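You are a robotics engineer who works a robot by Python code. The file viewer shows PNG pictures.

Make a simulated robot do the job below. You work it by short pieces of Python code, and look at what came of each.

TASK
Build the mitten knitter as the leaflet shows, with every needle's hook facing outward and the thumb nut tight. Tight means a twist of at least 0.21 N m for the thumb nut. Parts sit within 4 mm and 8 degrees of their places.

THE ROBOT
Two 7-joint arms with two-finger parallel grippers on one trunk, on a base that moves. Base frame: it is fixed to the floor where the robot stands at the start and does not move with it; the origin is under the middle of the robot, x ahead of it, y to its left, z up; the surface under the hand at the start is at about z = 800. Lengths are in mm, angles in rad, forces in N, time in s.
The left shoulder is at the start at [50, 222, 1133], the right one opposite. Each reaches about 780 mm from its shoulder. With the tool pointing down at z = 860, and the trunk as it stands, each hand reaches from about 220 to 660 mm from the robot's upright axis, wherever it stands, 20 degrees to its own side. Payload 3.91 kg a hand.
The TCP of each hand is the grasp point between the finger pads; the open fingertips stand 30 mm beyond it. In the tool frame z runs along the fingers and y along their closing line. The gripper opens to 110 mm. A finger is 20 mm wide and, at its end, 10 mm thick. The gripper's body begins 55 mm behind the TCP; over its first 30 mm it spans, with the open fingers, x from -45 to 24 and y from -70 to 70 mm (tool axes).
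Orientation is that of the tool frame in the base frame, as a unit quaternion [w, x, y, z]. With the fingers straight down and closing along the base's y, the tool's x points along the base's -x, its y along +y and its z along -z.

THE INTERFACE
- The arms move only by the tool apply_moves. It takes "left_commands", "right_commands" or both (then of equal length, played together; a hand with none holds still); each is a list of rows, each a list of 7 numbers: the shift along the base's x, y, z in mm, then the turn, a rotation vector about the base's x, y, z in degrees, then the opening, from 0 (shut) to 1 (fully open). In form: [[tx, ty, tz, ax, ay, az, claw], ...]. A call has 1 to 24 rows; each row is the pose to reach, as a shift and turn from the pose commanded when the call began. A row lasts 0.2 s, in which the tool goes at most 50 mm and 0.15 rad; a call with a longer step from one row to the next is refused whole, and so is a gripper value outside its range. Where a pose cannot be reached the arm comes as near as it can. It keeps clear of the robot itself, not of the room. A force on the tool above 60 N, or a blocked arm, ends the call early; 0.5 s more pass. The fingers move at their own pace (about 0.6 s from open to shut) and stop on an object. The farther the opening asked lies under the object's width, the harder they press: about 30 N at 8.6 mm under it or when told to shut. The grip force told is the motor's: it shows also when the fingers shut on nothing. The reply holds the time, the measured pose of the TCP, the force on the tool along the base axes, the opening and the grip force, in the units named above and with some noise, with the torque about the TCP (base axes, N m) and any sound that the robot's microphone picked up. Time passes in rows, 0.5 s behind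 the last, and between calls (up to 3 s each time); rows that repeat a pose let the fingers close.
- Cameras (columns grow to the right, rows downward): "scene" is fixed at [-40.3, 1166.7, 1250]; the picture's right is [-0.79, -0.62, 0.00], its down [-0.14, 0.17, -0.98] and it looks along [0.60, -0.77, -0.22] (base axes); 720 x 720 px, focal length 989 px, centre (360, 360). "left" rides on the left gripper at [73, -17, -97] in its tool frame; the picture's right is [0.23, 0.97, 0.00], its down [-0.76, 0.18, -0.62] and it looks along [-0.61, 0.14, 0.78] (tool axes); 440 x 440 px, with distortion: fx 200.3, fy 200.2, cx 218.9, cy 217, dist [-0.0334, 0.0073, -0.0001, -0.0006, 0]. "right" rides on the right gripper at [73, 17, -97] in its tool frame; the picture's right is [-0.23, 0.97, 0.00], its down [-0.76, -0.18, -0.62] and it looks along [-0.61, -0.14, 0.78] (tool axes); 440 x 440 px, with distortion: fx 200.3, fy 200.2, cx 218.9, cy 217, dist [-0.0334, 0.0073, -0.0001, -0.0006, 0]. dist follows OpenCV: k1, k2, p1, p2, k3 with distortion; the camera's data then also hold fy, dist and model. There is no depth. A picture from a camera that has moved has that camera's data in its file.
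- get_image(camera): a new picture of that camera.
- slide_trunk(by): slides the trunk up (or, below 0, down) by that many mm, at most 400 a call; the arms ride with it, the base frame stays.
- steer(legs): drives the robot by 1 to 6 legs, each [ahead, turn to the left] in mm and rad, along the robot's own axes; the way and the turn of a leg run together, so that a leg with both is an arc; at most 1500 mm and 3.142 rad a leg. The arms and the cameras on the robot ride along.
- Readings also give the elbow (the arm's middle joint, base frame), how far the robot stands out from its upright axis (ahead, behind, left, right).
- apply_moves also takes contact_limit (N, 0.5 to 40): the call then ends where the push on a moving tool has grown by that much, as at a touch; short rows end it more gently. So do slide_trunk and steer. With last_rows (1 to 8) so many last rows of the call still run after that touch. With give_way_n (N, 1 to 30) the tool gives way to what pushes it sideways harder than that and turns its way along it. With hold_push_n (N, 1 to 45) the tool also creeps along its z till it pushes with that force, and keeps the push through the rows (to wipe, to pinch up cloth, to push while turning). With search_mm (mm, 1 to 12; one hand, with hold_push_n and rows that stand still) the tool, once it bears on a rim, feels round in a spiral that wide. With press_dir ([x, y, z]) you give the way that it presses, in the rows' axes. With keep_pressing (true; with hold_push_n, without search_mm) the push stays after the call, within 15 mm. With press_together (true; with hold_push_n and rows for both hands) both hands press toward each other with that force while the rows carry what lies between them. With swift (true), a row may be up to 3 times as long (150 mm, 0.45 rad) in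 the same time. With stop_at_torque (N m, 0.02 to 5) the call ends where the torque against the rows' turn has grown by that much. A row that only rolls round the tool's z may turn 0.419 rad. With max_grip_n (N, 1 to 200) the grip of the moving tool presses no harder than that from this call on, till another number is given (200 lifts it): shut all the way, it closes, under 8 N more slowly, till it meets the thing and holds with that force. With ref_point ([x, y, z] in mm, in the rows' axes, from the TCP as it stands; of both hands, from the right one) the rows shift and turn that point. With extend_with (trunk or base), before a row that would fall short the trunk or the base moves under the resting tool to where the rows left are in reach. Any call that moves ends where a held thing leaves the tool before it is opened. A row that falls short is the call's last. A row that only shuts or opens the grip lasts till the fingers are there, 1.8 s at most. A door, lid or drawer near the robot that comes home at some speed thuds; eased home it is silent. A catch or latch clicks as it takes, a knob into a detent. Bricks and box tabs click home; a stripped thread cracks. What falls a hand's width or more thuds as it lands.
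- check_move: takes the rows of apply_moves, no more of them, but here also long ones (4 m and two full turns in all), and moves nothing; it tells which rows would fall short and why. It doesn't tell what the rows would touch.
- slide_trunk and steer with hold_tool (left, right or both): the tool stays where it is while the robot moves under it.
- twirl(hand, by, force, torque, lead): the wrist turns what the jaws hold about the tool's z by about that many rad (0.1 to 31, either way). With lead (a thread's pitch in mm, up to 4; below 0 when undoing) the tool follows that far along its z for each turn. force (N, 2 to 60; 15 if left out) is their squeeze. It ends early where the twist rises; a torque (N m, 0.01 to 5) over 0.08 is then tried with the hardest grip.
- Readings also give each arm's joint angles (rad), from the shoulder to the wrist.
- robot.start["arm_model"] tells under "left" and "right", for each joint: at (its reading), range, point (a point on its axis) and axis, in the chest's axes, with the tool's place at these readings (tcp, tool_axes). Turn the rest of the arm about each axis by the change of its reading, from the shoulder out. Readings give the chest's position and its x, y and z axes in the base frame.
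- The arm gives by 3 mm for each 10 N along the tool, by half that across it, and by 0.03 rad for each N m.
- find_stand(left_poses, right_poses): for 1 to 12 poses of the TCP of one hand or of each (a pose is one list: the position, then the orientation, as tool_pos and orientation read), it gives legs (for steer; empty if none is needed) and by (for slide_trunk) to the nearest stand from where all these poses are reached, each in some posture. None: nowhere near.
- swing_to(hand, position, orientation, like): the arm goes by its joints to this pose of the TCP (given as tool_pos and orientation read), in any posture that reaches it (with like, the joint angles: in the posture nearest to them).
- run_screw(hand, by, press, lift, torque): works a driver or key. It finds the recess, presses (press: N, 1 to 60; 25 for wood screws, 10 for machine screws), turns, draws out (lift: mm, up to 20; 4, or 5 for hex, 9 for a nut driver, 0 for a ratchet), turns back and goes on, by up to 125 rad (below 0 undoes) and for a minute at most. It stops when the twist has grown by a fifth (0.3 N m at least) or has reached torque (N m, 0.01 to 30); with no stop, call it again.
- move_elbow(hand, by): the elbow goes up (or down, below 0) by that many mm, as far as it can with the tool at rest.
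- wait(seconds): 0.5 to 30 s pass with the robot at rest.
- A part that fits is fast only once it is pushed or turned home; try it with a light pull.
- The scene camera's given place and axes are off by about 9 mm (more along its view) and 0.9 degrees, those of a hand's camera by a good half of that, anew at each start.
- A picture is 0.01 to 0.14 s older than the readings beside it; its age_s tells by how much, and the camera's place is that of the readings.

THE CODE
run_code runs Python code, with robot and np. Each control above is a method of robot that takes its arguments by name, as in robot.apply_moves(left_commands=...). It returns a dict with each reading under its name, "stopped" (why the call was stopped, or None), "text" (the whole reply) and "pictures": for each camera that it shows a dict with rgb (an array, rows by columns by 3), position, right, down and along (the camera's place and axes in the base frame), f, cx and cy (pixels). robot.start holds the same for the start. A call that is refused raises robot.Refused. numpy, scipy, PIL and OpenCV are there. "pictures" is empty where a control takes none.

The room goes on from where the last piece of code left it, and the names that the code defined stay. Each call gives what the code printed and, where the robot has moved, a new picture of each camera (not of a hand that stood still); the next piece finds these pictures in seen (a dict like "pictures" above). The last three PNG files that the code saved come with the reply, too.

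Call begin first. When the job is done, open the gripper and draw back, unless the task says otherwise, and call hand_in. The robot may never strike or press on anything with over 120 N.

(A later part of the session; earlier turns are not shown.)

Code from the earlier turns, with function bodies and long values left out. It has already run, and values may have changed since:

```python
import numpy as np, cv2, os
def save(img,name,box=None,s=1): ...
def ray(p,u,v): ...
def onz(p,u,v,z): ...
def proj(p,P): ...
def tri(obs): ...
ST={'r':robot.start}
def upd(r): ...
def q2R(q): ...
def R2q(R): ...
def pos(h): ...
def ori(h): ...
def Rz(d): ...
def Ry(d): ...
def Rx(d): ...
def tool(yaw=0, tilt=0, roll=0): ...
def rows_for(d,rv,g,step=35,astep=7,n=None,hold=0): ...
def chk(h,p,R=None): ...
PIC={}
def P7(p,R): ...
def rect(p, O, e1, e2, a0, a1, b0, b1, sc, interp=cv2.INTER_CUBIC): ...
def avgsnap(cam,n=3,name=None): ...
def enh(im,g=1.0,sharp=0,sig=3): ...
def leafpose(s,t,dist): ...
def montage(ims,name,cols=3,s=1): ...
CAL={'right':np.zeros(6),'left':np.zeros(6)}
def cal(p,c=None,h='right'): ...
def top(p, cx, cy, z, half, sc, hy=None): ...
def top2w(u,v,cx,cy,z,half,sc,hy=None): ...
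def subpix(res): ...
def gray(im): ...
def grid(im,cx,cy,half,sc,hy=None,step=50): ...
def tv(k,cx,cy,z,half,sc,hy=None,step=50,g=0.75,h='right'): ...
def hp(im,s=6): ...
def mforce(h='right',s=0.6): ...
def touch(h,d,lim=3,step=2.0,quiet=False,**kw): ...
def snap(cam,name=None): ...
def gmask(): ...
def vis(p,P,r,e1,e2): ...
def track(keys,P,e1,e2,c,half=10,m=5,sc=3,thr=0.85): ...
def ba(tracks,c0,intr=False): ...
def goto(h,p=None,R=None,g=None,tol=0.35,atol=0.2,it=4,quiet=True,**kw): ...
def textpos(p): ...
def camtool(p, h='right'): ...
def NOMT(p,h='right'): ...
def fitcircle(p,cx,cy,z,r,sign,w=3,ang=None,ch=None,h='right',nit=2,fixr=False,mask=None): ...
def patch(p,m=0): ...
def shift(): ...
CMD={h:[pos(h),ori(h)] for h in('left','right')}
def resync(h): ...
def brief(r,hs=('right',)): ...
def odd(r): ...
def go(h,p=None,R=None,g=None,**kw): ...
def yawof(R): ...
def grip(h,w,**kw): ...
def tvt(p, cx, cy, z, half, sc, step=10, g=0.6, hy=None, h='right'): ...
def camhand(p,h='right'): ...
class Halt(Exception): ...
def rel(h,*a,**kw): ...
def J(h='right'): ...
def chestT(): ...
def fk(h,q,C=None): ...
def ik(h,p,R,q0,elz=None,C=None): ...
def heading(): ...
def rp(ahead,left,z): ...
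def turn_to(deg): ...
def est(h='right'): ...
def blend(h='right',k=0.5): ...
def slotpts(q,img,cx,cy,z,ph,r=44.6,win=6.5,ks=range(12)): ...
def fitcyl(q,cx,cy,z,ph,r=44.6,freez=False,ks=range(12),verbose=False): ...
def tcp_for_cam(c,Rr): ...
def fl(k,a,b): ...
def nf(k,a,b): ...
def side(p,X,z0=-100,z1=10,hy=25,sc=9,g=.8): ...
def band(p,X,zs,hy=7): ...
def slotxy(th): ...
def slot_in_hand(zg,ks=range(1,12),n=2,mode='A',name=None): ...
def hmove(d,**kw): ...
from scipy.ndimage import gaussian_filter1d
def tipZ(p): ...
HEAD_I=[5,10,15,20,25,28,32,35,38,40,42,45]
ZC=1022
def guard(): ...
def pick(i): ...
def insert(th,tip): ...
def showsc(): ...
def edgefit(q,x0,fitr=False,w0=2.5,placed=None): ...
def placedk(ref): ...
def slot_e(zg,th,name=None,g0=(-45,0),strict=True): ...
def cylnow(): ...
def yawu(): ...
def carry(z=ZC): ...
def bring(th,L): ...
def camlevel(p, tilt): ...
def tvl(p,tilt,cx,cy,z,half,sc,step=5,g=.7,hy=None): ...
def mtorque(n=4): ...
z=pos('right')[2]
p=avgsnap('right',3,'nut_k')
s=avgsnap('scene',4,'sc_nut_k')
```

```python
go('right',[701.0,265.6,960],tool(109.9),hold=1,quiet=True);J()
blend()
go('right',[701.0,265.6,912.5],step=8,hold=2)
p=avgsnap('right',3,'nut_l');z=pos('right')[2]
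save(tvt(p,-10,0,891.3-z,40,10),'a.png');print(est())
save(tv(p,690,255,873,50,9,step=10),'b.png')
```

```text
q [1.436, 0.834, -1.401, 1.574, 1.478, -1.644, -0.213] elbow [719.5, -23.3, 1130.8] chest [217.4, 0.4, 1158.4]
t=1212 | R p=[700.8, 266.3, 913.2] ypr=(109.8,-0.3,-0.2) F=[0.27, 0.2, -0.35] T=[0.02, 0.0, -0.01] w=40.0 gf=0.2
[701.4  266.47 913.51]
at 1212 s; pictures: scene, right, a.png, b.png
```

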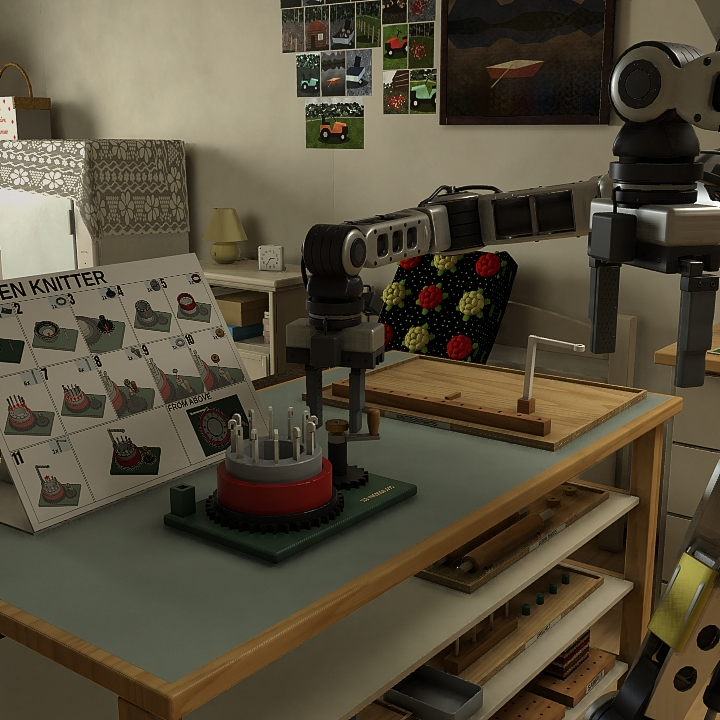

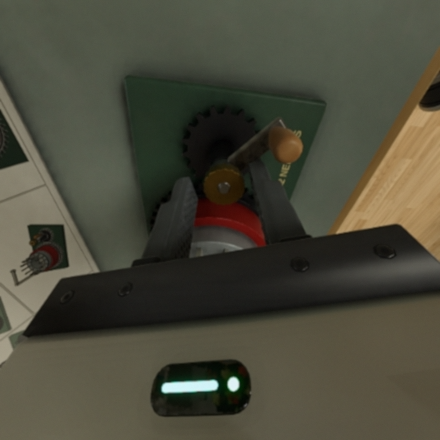

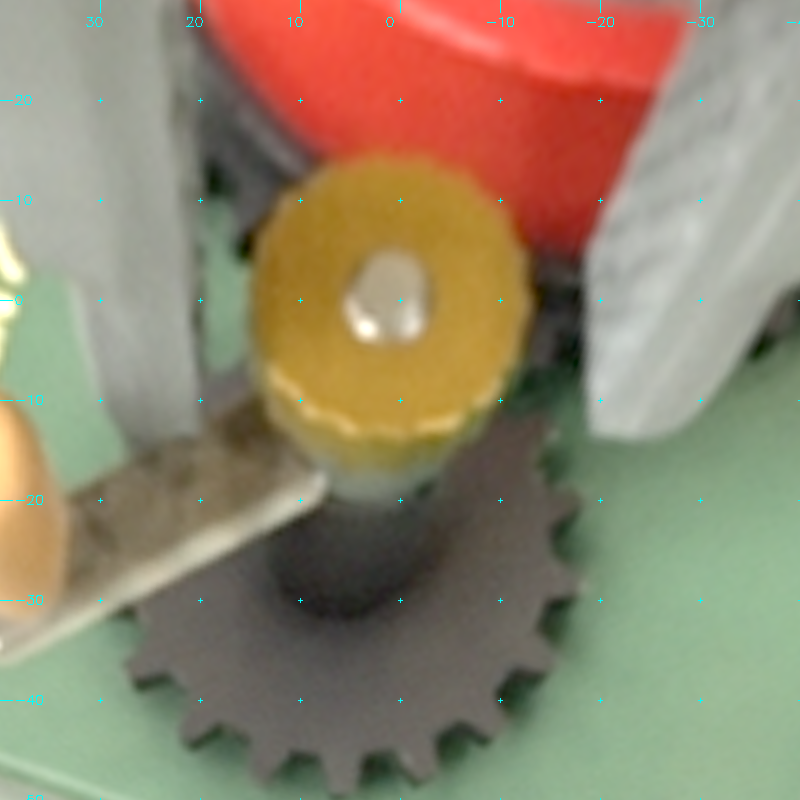

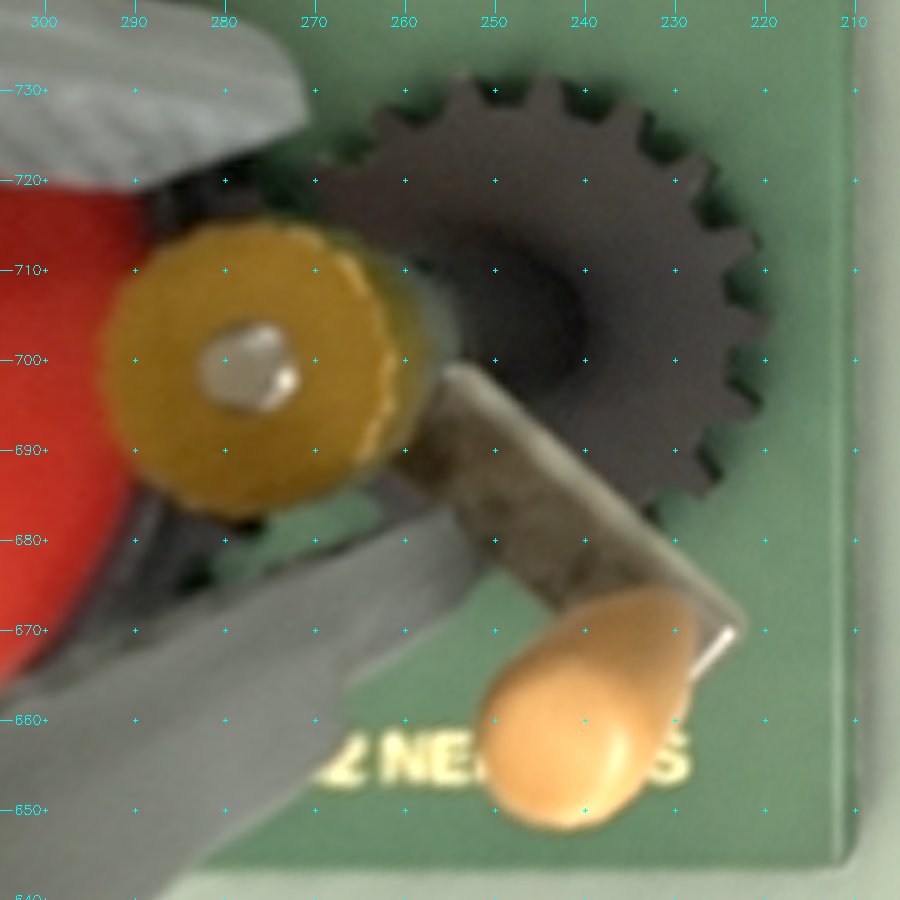

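```python
hmove([0,0.9,-0.5],hold=2,quiet=True)
grip('right',0)
print(mtorque(2))
r=rel('right',rv=[0,0,-5],astep=0.5,stop_at_torque=0.30)
print(mtorque(2))
```

```text
t=1214 | R p=[700.8, 265.2, 914.2] ypr=(109.8,-0.1,-0.2) F=[0.19, 0.26, 0.03] T=[-0.01, 0.0, -0.02] w=25.2 gf=29.9
(array([ 0.01, -0.01,  0.01]), array([ 0.87, -0.08,  0.14]))
t=1216 | R p=[700.8, 265.2, 914.2] ypr=(109.2,-0.2,-0.1) F=[0.0, 1.0, 0.8] T=[0.01, 0.0, -0.05] w=25.2 gf=29.7 || stopped in row 4 (right hand): the torque grew by the amount asked; the commanded pose is now the measured one
(array([-0.01,  0.01, -0.03]), array([-0.25,  0.12, -0.01]))
at 1217 s; pictures: scene, right
```

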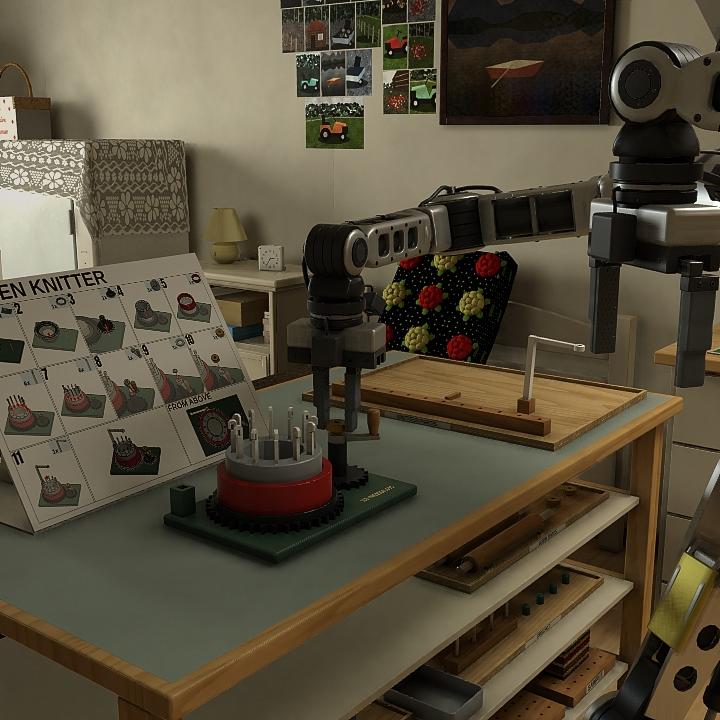

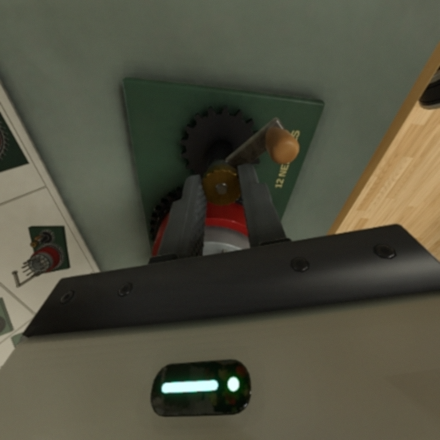

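```python
r=rel('right',rv=[0,0,-10],astep=0.5,stop_at_torque=0.45)
print(mtorque(2))
p=avgsnap('right',3,'nut_m')
save(tv(p,690,255,873,50,9,step=10),'b.png')
```

```text
t=1224 | R p=[700.8, 265.3, 914.2] ypr=(100.0,-0.3,0.0) F=[-1.3, -0.5, 0.0] T=[0.01, 0.03, 0.16] w=25.2 gf=29.8
(array([-0.03,  0.02,  0.15]), array([-0.32, -0.14, -0.28]))
at 1225 s; pictures: scene, right, b.png
```

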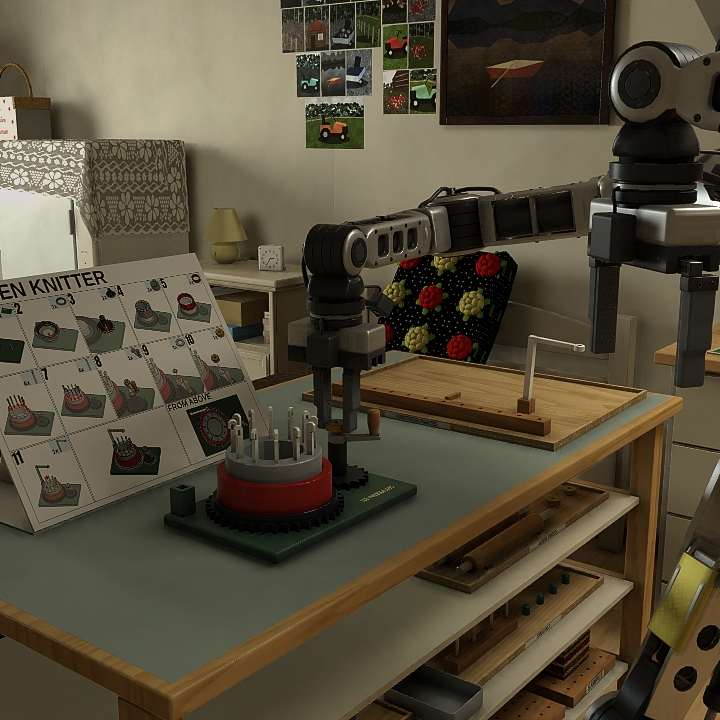

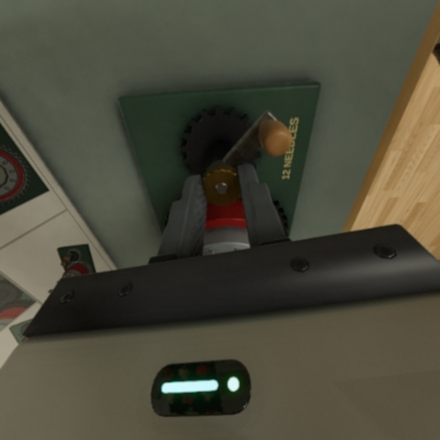

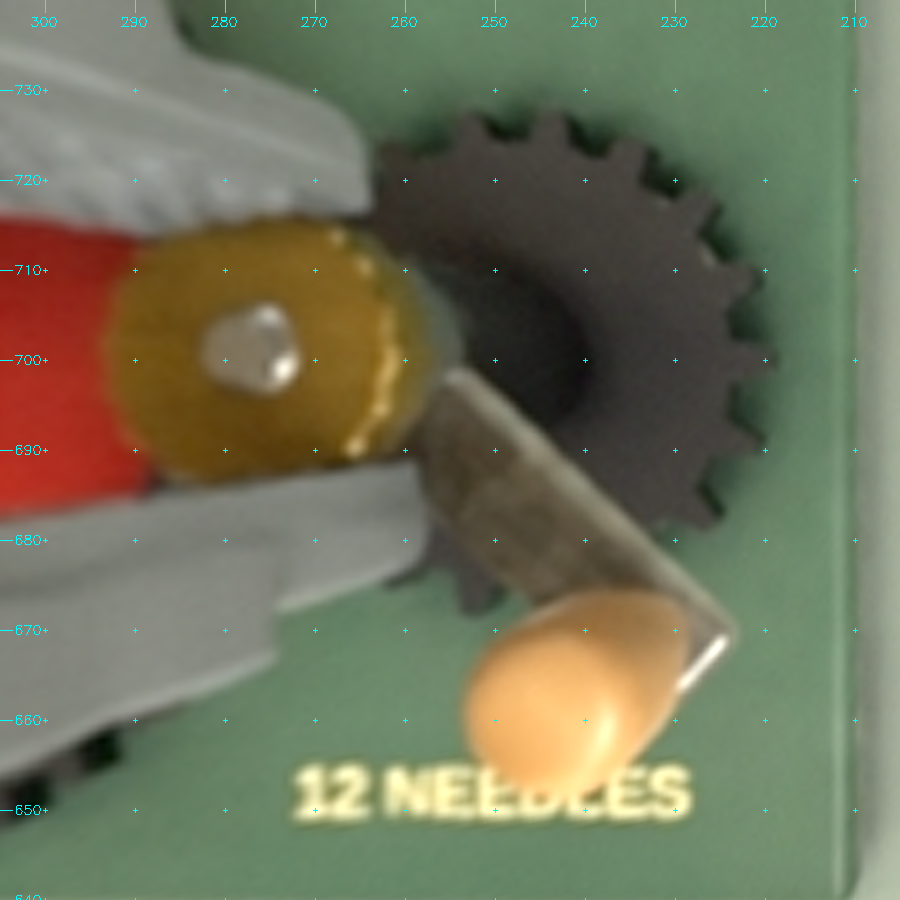

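```python
for i in range(5):
    print(mtorque(4))
    upd(robot.wait(seconds=2))
```

```text
(array([0.01, 0.01, 0.12]), array([-0.62, -0.07,  0.11]))
(array([-0.02,  0.  ,  0.13]), array([-0.41, -0.15, -0.11]))
(array([0.01, 0.01, 0.13]), array([-0.39, -0.12, -0.04]))
(array([0.01, 0.01, 0.11]), array([-0.35, -0.21, -0.04]))
(array([ 0.  , -0.  ,  0.11]), array([-0.45, -0.31, -0.11]))
at 1245 s; pictures: scene
```

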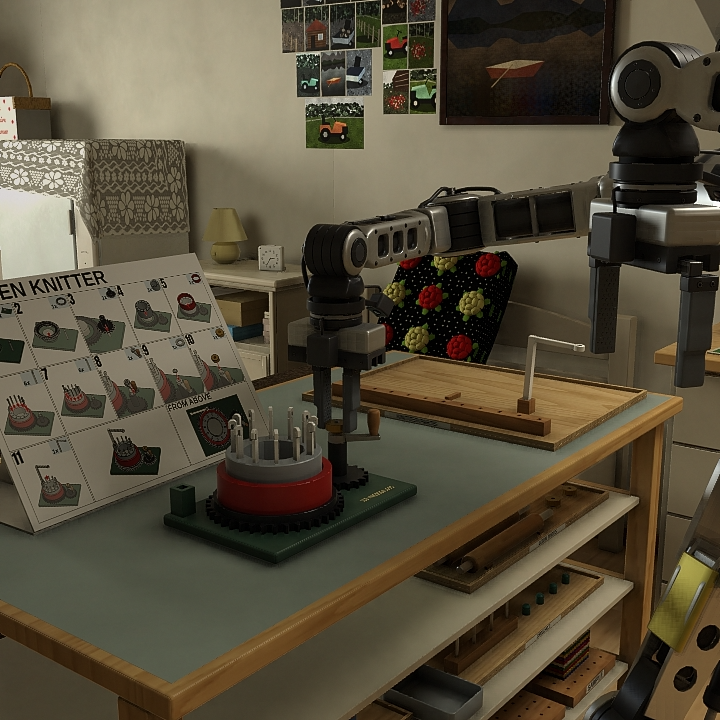

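```python
def crank_ang(p,show=False,a0=228):
    pc=cal(p);a=np.radians(a0);u=np.array([np.cos(a),np.sin(a),0]);v=np.array([-np.sin(a),np.cos(a),0])
    im=rect(pc,[701.25,266,873],u,v,16,50,0,16,8).astype(np.float32)
    g=im.mean(2);g=gaussian_filter1d(g,2,axis=0);g=gaussian_filter1d(g,4,axis=1)
    d=np.gradient(g,axis=0)  # rows go from v=16 down to 0; dark->bright edge positive
    us=[];vs=[]
    for c in range(0,g.shape[1],6):
        i=np.argmax(d[2:-2,c])+2
        dd=(d[i-1,c]-d[i+1,c])/(2*(d[i-1,c]-2*d[i,c]+d[i+1,c])+1e-9)
        us.append(16+c/8);vs.append(16-(i+dd)/8)
    us=np.array(us);vs=np.array(vs);m=np.ones(len(us),bool)
    for it in range(4):
        k=np.polyfit(us[m],vs[m],1);e=vs-np.polyval(k,us);m=np.abs(e)<max(0.15,2*np.median(np.abs(e)))
    return round(a0+np.degrees(np.arctan(k[0])),1),round(np.polyval(k,46),2),int(m.sum())
for k_ in ['nut_f','nut_g','nut_h','nut_i','nut_j','nut_k','nut_l','nut_m']: print(k_,crank_ang(PIC[k_]))
def knob_scene(n=4):
    s=avgsnap('scene',n)['rgb'][402:432,362:390].astype(float)
    w=np.clip(s[...,0]-s[...,1]*1.35,0,None)[8:]
    return s
print('now',crank_ang(avgsnap('right',3)))
r=rel('right',rv=[0,0,-12],astep=4,stop_at_torque=0.6)
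print(mtorque(2),mtorque(4))
p=avgsnap('right',3,'nut_n');print(crank_ang(p))
```

```text
nut_f (np.float64(233.4), np.float64(12.25), 46)
nut_g (np.float64(233.0), np.float64(12.34), 44)
nut_h (np.float64(232.9), np.float64(12.66), 46)
nut_i (np.float64(231.5), np.float64(11.11), 45)
nut_j (np.float64(229.4), np.float64(8.71), 26)
nut_k (np.float64(228.2), np.float64(9.08), 46)
nut_l (np.float64(227.9), np.float64(7.63), 46)
nut_m (np.float64(226.5), np.float64(6.37), 46)
now (np.float64(226.4), np.float64(6.38), 46)
t=1247 | R p=[700.7, 265.3, 914.3] ypr=(88.4,-0.2,-0.2) F=[-1.8, -0.9, -0.6] T=[-0.13, 0.15, 0.37] w=25.3 gf=30.1
(array([-0.03, -0.03,  0.2 ]), array([-2.88, -2.21, -0.9 ])) (array([-0.06,  0.03,  0.13]), array([-3.15, -2.13, -0.19]))
(np.float64(226.2), np.float64(6.7), 46)
at 1250 s; pictures: scene, right
```

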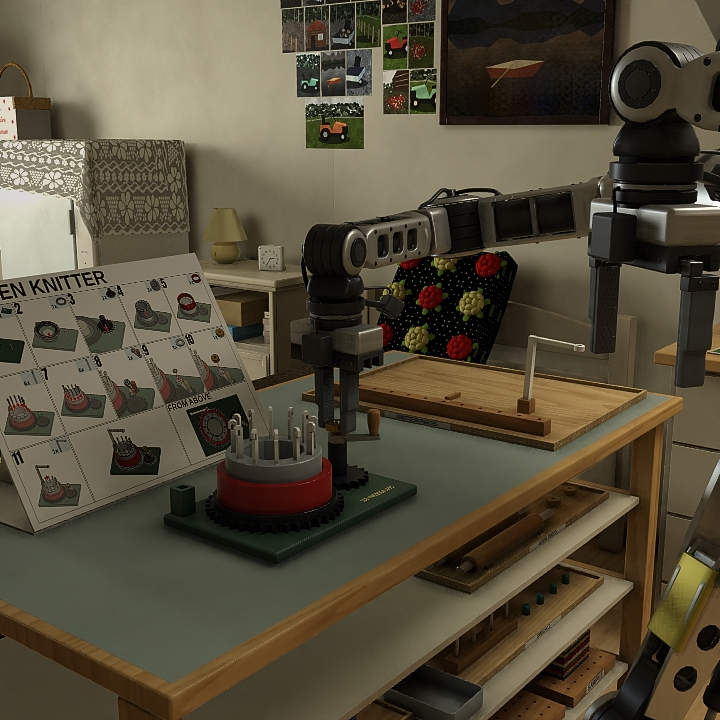

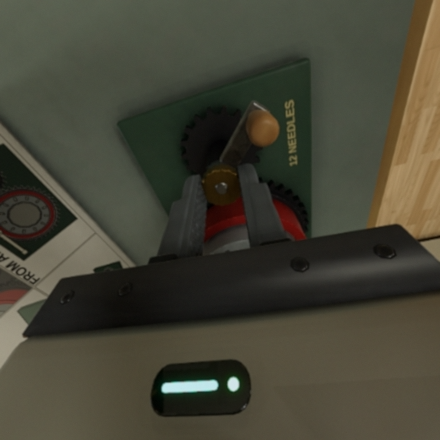

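```python
print(mtorque(6))
r=rel('right',rv=[0,0,3],astep=1.5)
for i in range(4): print(mtorque(4))
r=rel('right',rv=[0,0,-3],astep=1.5)
for i in range(4): print(mtorque(4))
print(crank_ang(avgsnap('right',3)))
```

```text
(array([-0.08,  0.04,  0.13]), array([-3.09, -2.14, -0.36]))
t=1253 | R p=[700.8, 265.6, 914.3] ypr=(89.7,-0.2,-0.1) F=[-4.8, -0.1, -0.1] T=[-0.05, 0.01, -0.18] w=25.2 gf=29.9
(array([-0.04,  0.03, -0.05]), array([-3.96,  0.02, -0.22]))
(array([-0.04,  0.03, -0.04]), array([-3.8 , -0.13, -0.25]))
(array([-0.04,  0.03, -0.04]), array([-3.77, -0.14,  0.07]))
(array([-0.03,  0.04, -0.02]), array([-3.94, -0.09, -0.04]))
t=1262 | R p=[700.7, 265.5, 914.3] ypr=(88.2,-0.1,-0.1) F=[-2.5, 0.4, -0.1] T=[0.03, -0.04, 0.37] w=25.2 gf=30.1
(array([ 0.03, -0.03,  0.14]), array([-2.39,  1.2 , -0.01]))
(array([ 0.01, -0.03,  0.16]), array([-2.24,  1.26, -0.02]))
(array([ 0.04, -0.04,  0.14]), array([-2.15,  1.14,  0.2 ]))
(array([ 0.03, -0.03,  0.14]), array([-2.5 ,  1.27, -0.16]))
(np.float64(225.9), np.float64(5.74), 46)
at 1270 s; pictures: scene
```

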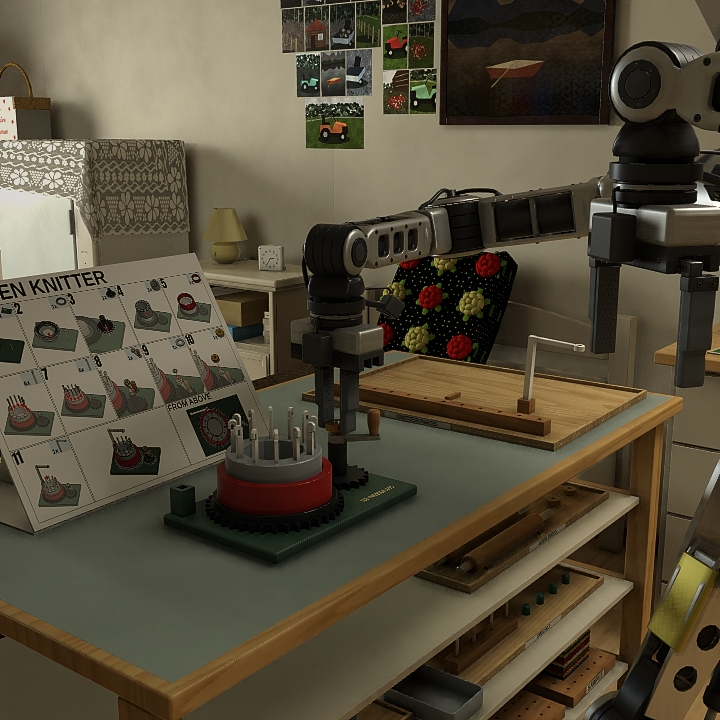

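```python
for i in range(7):
    r=rel('right',rv=[0,0,4.79],astep=0.2,quiet=True)
    a=crank_ang(avgsnap('right',2));print(round(yawof(ori('right')),1),r['right_torque'],r['right_wrist_force'],r['right_gripper_width'],a)
    if a[0]>231.3:break
```

```text
91.8 [-0.05, 0.02, -0.18] [-1.9, 1.8, 0.2] 25.2 (np.float64(226.3), np.float64(7.4), 46)
96.6 [0.07, 0.02, -0.19] [-1.6, 0.0, 0.8] 25.2 (np.float64(227.0), np.float64(8.44), 46)
101.6 [-0.04, -0.03, -0.09] [-2.1, 1.5, -0.5] 25.2 (np.float64(227.7), np.float64(8.02), 44)
106.3 [-0.01, -0.02, -0.19] [-1.9, 0.6, -0.5] 25.2 (np.float64(228.4), np.float64(8.86), 46)
110.9 [0.04, 0.02, -0.02] [0.2, 0.1, 0.2] 25.2 (np.float64(228.8), np.float64(10.24), 46)
115.8 [-0.03, -0.02, -0.1] [-1.7, 2.1, 1.3] 25.2 (np.float64(229.5), np.float64(8.89), 46)
120.7 [-0.06, -0.01, -0.23] [0.5, 2.9, 0.1] 25.2 (np.float64(230.3), np.float64(10.93), 45)
at 1306 s; pictures: scene, right
```

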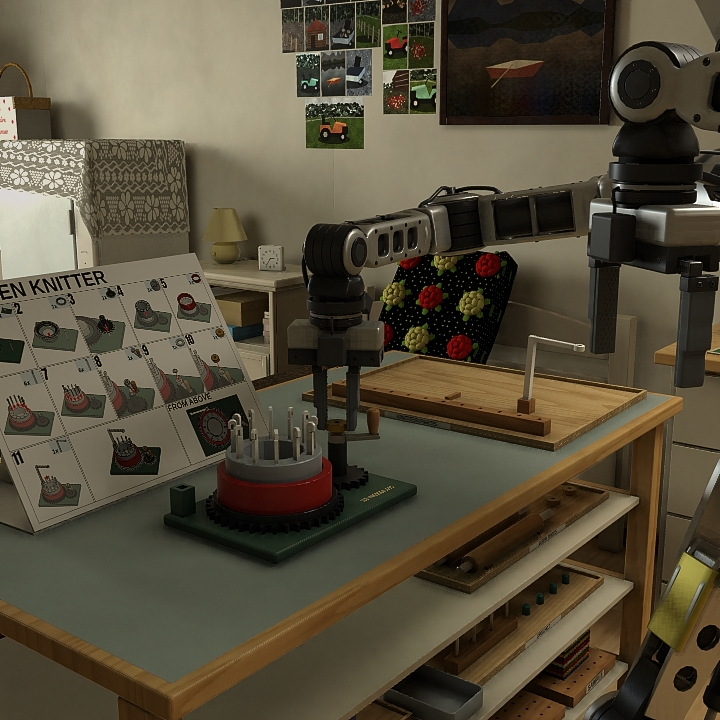

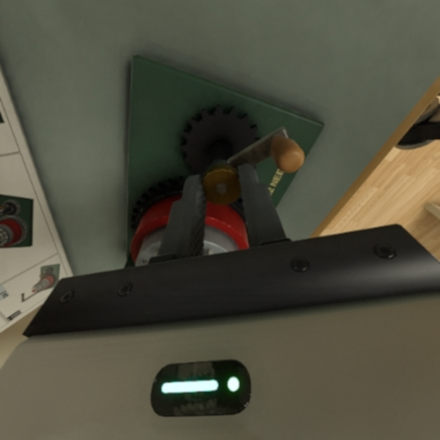

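```python
for i in range(3):
    r=rel('right',rv=[0,0,4.79],astep=0.2,quiet=True)
    a=crank_ang(avgsnap('right',2));print(round(yawof(ori('right')),1),r['right_torque'],r['right_wrist_force'],r['right_gripper_width'],a)
    if a[0]>232:break
y=yawof(CMD['right'][1])
r=rel('right',rv=[0,0,80-y],astep=6,stop_at_torque=0.75)
upd(robot.wait(seconds=1.5));print(mtorque(5),crank_ang(avgsnap('right',2)))
for i in range(1):
    if r['stopped']:break
    r=rel('right',rv=[0,0,-25],astep=4,stop_at_torque=0.55)
    upd(robot.wait(seconds=1.5));print(mtorque(5),crank_ang(avgsnap('right',2)))
J()
```

```text
125.5 [-0.03, 0.01, -0.03] [-0.4, -0.2, -0.6] 25.2 (np.float64(230.7), np.float64(10.92), 45)
130.1 [-0.05, -0.01, -0.16] [-0.2, -0.6, 3.1] 25.2 (np.float64(231.5), np.float64(11.0), 42)
135.0 [-0.04, 0.03, -0.18] [-0.6, -0.3, 2.9] 25.2 (np.float64(232.3), np.float64(11.21), 44)
t=1324 | R p=[701.2, 266.4, 912.2] ypr=(80.9,-0.2,-0.3) F=[0.5, -0.2, 0.5] T=[0.03, 0.01, 0.42] w=25.3 gf=30.4
(array([-0.03, -0.03,  0.13]), array([ 0.04, -0.15, -0.12])) (np.float64(230.9), np.float64(11.45), 46)
t=1330 | R p=[701.6, 266.7, 912.4] ypr=(55.7,-0.2,-0.1) F=[-0.2, -0.3, 0.1] T=[0.0, -0.02, 0.26] w=26.7 gf=29.5
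(array([0.  , 0.01, 0.15]), array([ 0.28, -0.  , -0.01])) (np.float64(244.3), np.float64(15.78), 40)
q [1.318, 0.822, -1.377, 1.559, 1.4, -1.58, 0.726] elbow [717.4, -18.4, 1105.5] chest [217.7, 0.7, 1155.5]
at 1334 s; pictures: scene, right
```

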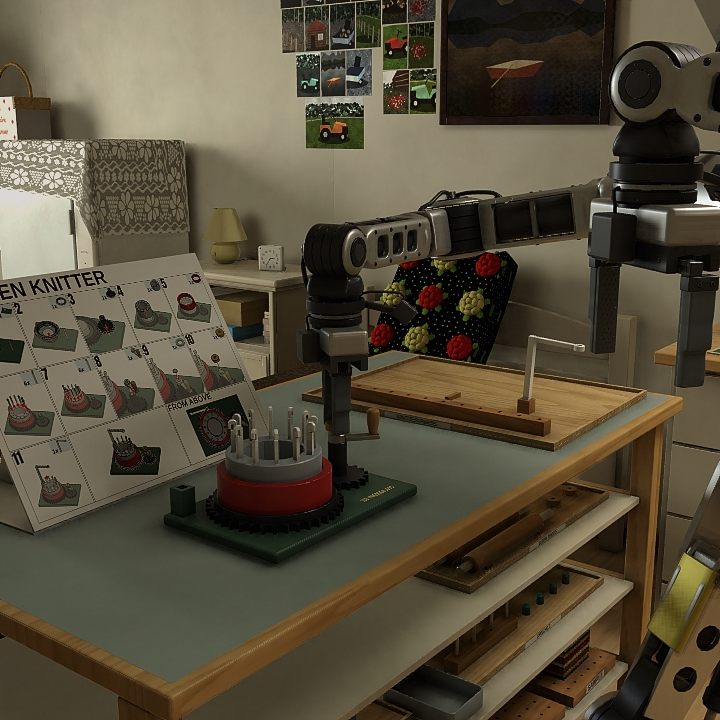

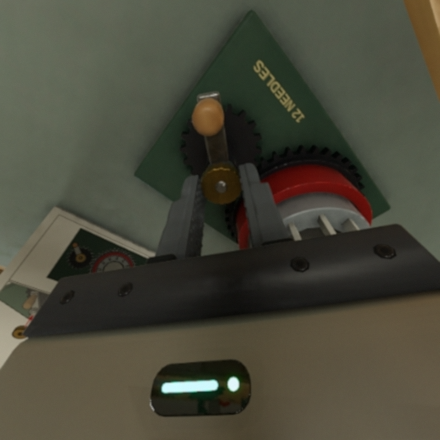

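```python
grip('right',40)
resync('right')
rel('right',[0,0,50],step=12,hold=1)
go('right',[695,255,965],tool(100),hold=2)
p=avgsnap('right',3,'nut_o');print(crank_ang(p))
save(tv(p,690,255,873,50,9,step=10),'b.png')
save(tv(p,700,300,816,120,4,step=20),'a.png')
s=avgsnap('scene',4,'sc_nut_o');save(enh(s['rgb'],0.6),'c.png',(150,390,430,570),4)
```

```text
t=1335 | R p=[701.6, 266.7, 912.3] ypr=(55.2,-0.3,-0.3) F=[0.21, -0.05, 0.03] T=[-0.01, 0.02, 0.03] w=39.9 gf=0.0
t=1337 | R p=[702.0, 265.4, 963.3] ypr=(55.2,-0.1,-0.2) F=[0.4, -0.2, -0.4] T=[-0.01, 0.0, -0.01] w=39.9 gf=0.0
t=1338 | R p=[694.5, 253.8, 965.9] ypr=(100.2,0.1,0.1) F=[-0.05, -0.21, -0.03] T=[0.0, -0.01, -0.01] w=39.9 gf=0.1
(np.float64(230.9), np.float64(10.92), 43)
at 1338 s; pictures: scene, right, b.png, a.png, c.png
```

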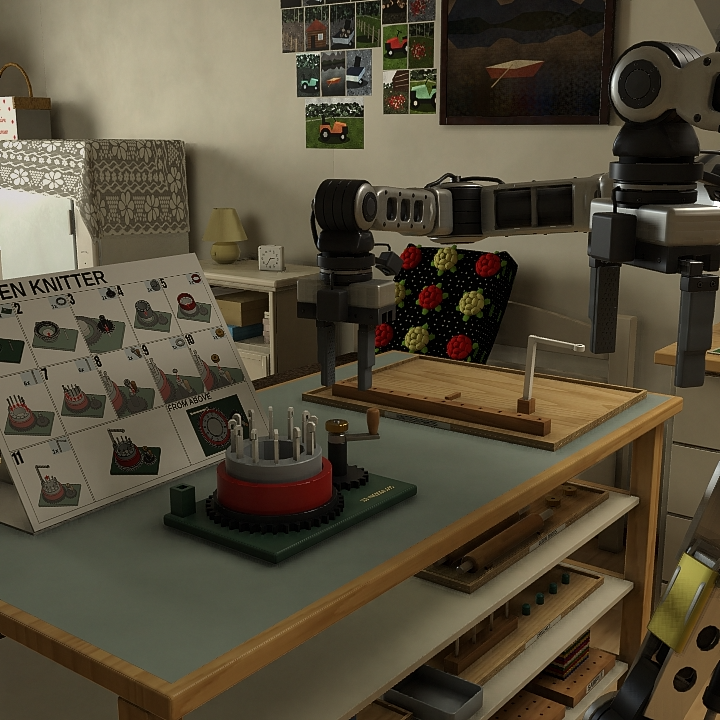

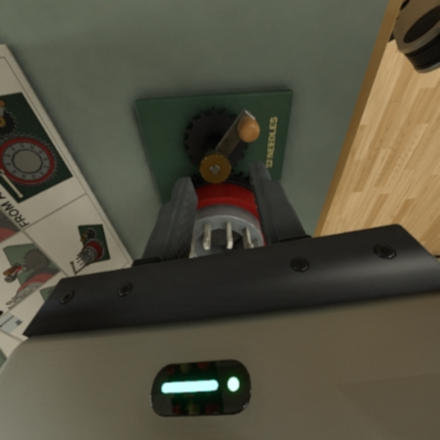

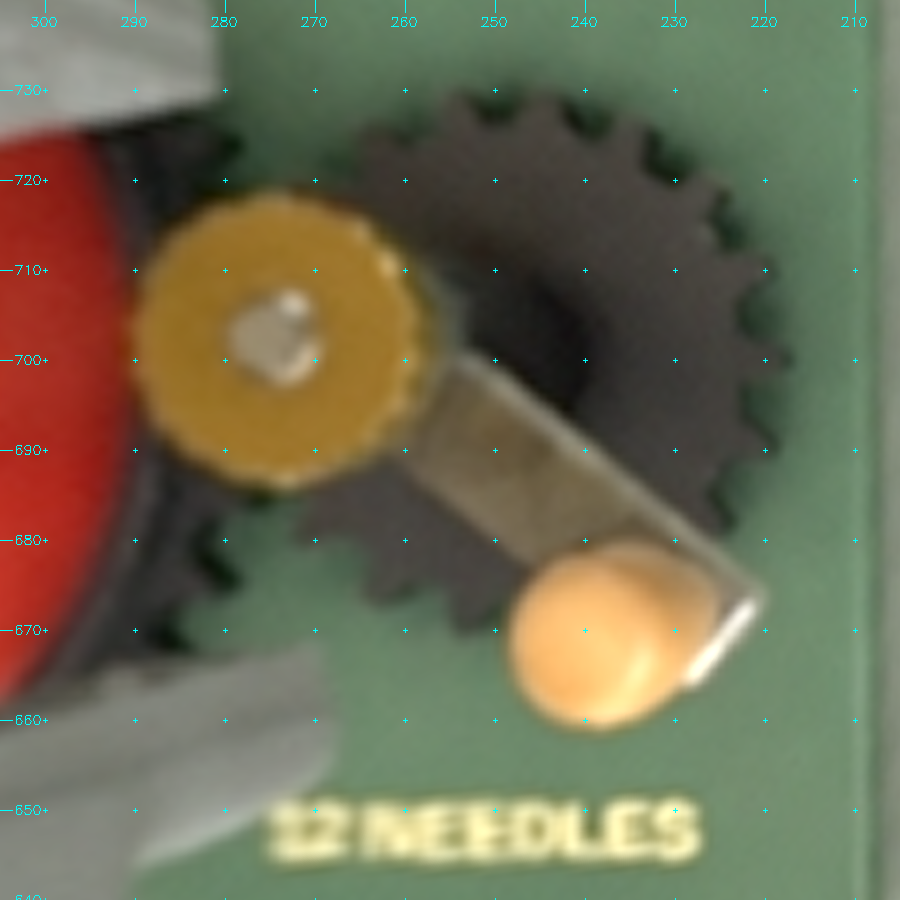

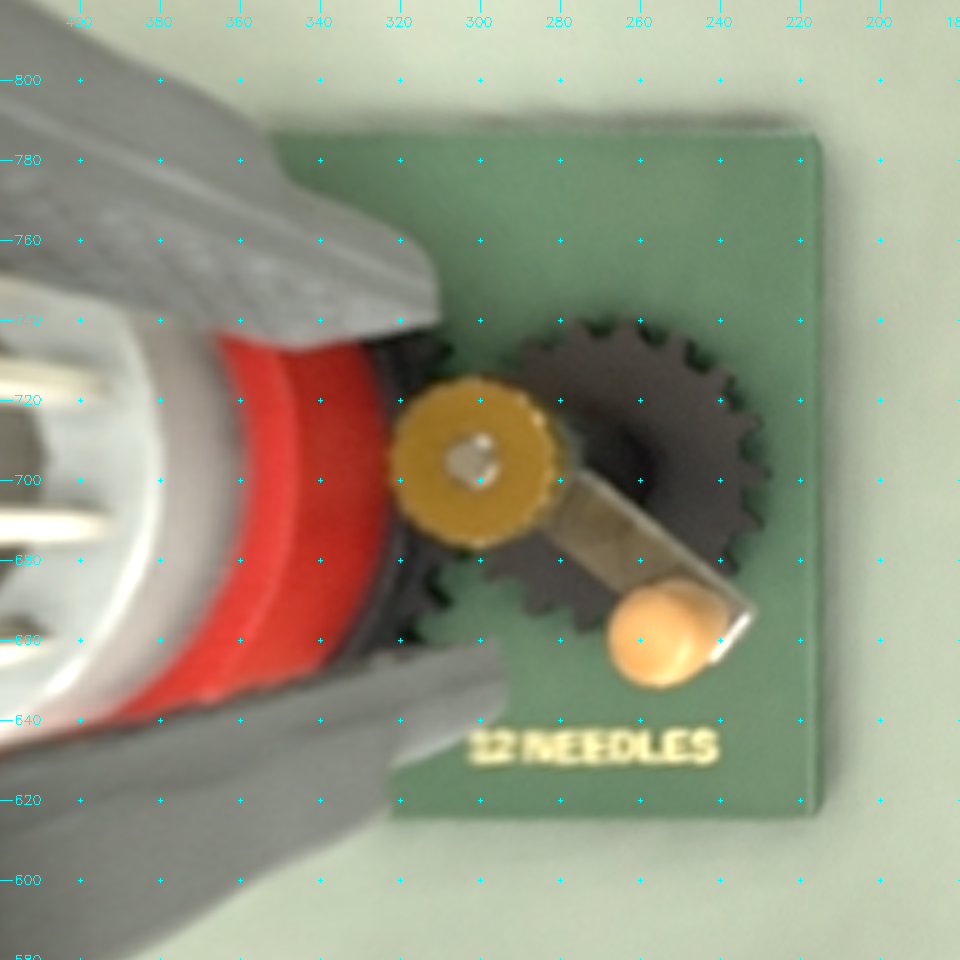

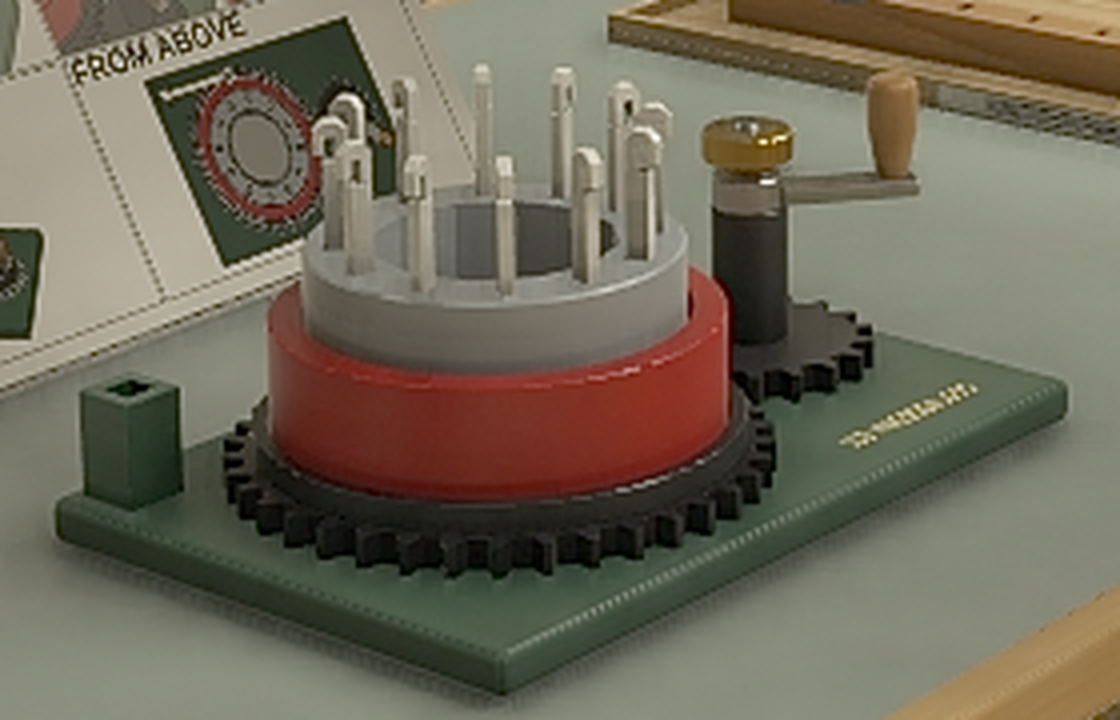

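```python
print(HEAD_I,ZC,CAL)
print(ST['r']['text'])
print(robot.find_stand(right_poses=[P7([770,460,985],tool(90)),P7([770,460,930],tool(90))]))
print(chk('right',[770,460,985],tool(90)))
```

```text
[5, 10, 15, 20, 25, 28, 32, 35, 38, 40, 42, 45] 1022 {'right': array([-2.53,  3.35,  3.34, -0.52,  0.17,  0.47]), 'left': array([0., 0., 0., 0., 0., 0.])}
time_s: 1338.4
left_tool_pos: [256.3, 418.5, 1085.5]
left_orientation: [0.0, -0.469, 0.883, -0.002]
left_wrist_force: [0.0, -0.7, 0.6]
left_mean force: [0.46, 0.39, 0.13]
left_torque: [0.03, 0.02, 0.01]
left_gripper_width: 110.0
left_gripper_force: 0.1
left_joint angles: [2.011, 0.932, -1.667, 2.039, -1.218, 1.681, -2.026]
left_elbow: [-31.0, 439.9, 1235.8]
right_tool_pos: [694.5, 253.8, 965.9]
right_orientation: [0.0, 0.767, -0.641, -0.001]
right_wrist_force: [0.1, -0.5, -0.4]
right_mean force: [-0.05, -0.21, -0.03]
right_torque: [0.0, -0.01, -0.01]
right_gripper_width: 39.9
right_gripper_force: 0.1
right_joint angles: [1.405, 0.871, -1.344, 1.646, 1.473, -1.674, -0.016]
right_elbow: [721.5, -32.0, 1124.3]
right joints allow a turn about the tool's z of: [2.967, -2.967]
trunk travel left (down, up): [-400.0, 83.0]
robot x, y, heading: [218.6, 0.3, 0.977]
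stands out: [533.0, 293.0, 511.0, 505.0]
chest position: [217.7, 0.7, 1155.5]
chest axes: [[0.5585, 0.8295, 0.0], [-0.8295, 0.5585, 0.0], [0.0, 0.0, 1.0]]
{'stopped': None, 'text': 'legs: [[0.0, 0.588], [270.4, 0.0], [0.0, -0.588]]\nby: 0.0', 'legs': [[0.0, 0.588], [270.4, 0.0], [0.0, -0.588]], 'by': 0.0, 'pictures': {}}
right hand would fall short: row 1 (row 1: the arm is stretched; short by 55.0 mm and 0.035 rad; no clear posture reaches the last pose from here; it does with the base 100.0 mm ahead and 0.0 to the left; with extend_with the robot looks for a place from which the rows are in reach)
at 1338 s; pictures: scene
```

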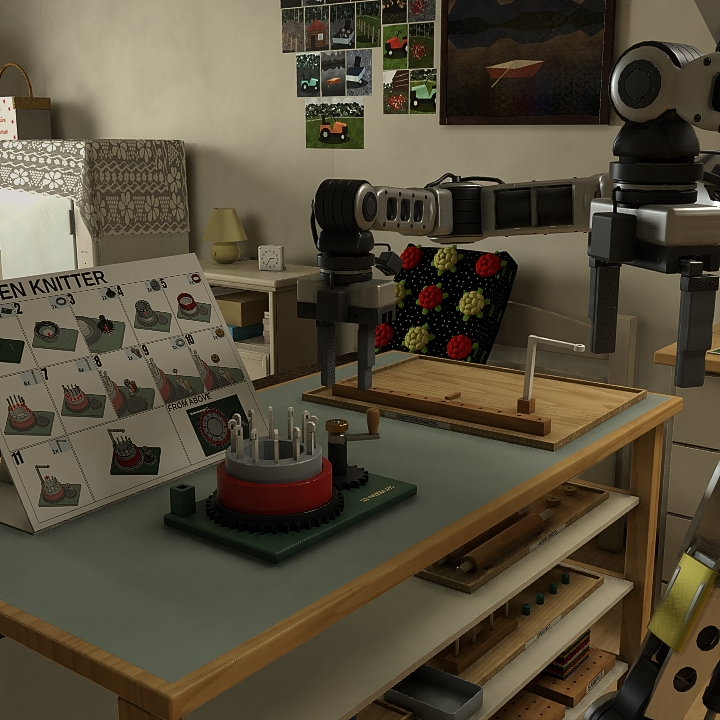

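```python
print([l for l in robot.start['text'].split('\n') if 'stands' in l or 'elbow' in l])
carry(1022);J()
turn_to(72)
r=upd(robot.steer(legs=[[0,float(np.radians(88-heading()))]],contact_limit=20));resync('left');resync('right');brief(r);print(heading());J()
print(chk('right',[770,460,1000],tool(90)))
```

```text
['left_elbow: [265.1, 419.4, 1194.0]', 'right_elbow: [301.0, -380.3, 1096.2]', 'stands out: [565.0, 293.0, 480.0, 454.0]']
q [1.504, 0.637, -1.285, 1.597, 1.52, -1.819, 0.688] elbow [705.9, 33.1, 1144.5] chest [217.7, 0.7, 1155.5]
heading 72.3 [217.7, 0.7, 1155.5] R [524.1, 406.9, 1023.6]
t=1345 | R p=[403.8, 475.2, 1023.4] ypr=(102.9,0.1,0.1) F=[-0.1, 0.2, -1.0] T=[0.03, -0.04, 0.0] w=39.9 gf=0.1
87.97135984995174
q [1.503, 0.639, -1.283, 1.599, 1.52, -1.817, 0.684] elbow [608.8, 288.4, 1145.3] chest [217.6, 0.7, 1155.5]
every row is in reach
at 1345 s; pictures: scene, right, left
```

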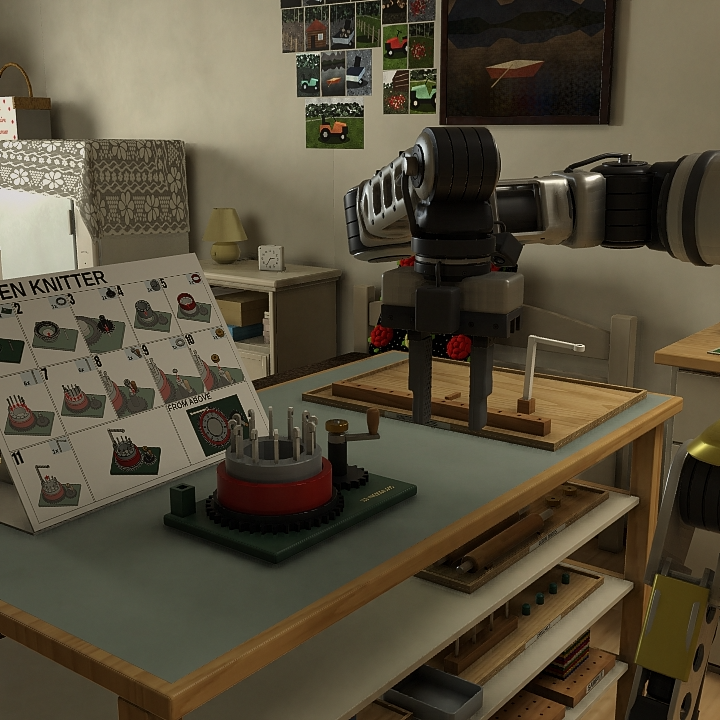

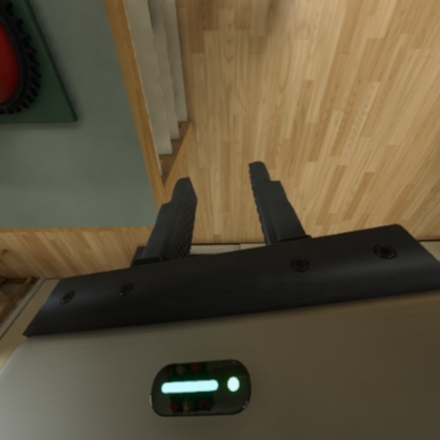

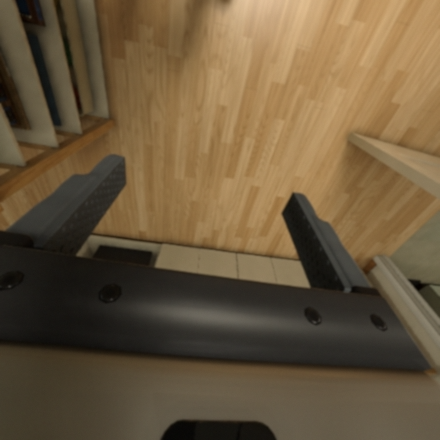

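```python
go('right',[770,460,1000],tool(90),hold=1);J()
blend()
go('right',[770,460,905],step=15,hold=2);J()
p=avgsnap('right',4,'S0');print(est())
save(p['rgb'],'a.png',None,2)
a=tv(p,770,460,848,25,14,step=10)
go('right',[770,505,905],step=15,hold=2);J()
p=avgsnap('right',4,'S1');print(est())
b=tv(p,770,460,848,25,14,step=10)
montage([a,b],'b.png',cols=2)
```

```text
t=1348 | R p=[771.2, 459.1, 1001.2] ypr=(90.0,-0.1,-0.1) F=[0.2, 0.1, 0.7] T=[0.01, 0.01, 0.01] w=39.9 gf=0.0
q [1.428, 1.107, -1.18, 1.009, 1.372, -1.758, -0.164] elbow [704.7, 184.8, 1142.5] chest [217.7, 0.7, 1155.5]
t=1350 | R p=[768.6, 458.1, 905.2] ypr=(90.0,-0.1,-0.1) F=[0.02, -0.1, -0.23] T=[0.04, -0.03, 0.01] w=39.9 gf=0.0
q [1.297, 1.107, -1.323, 0.997, 1.466, -1.506, -0.157] elbow [702.8, 178.9, 1114.1] chest [217.7, 0.5, 1152.3]
[768.75 458.53 905.74]
t=1351 | R p=[767.5, 503.4, 904.9] ypr=(90.0,-0.1,-0.1) F=[0.28, 0.66, -0.16] T=[0.03, -0.04, 0.01] w=39.9 gf=0.1
q [1.358, 0.888, -1.316, 0.644, 1.419, -1.518, -0.291] elbow [667.3, 234.6, 1113.1] chest [217.9, 0.3, 1152.3]
[768.44 503.1  905.94]
at 1351 s; pictures: scene, right, a.png, b.png
```

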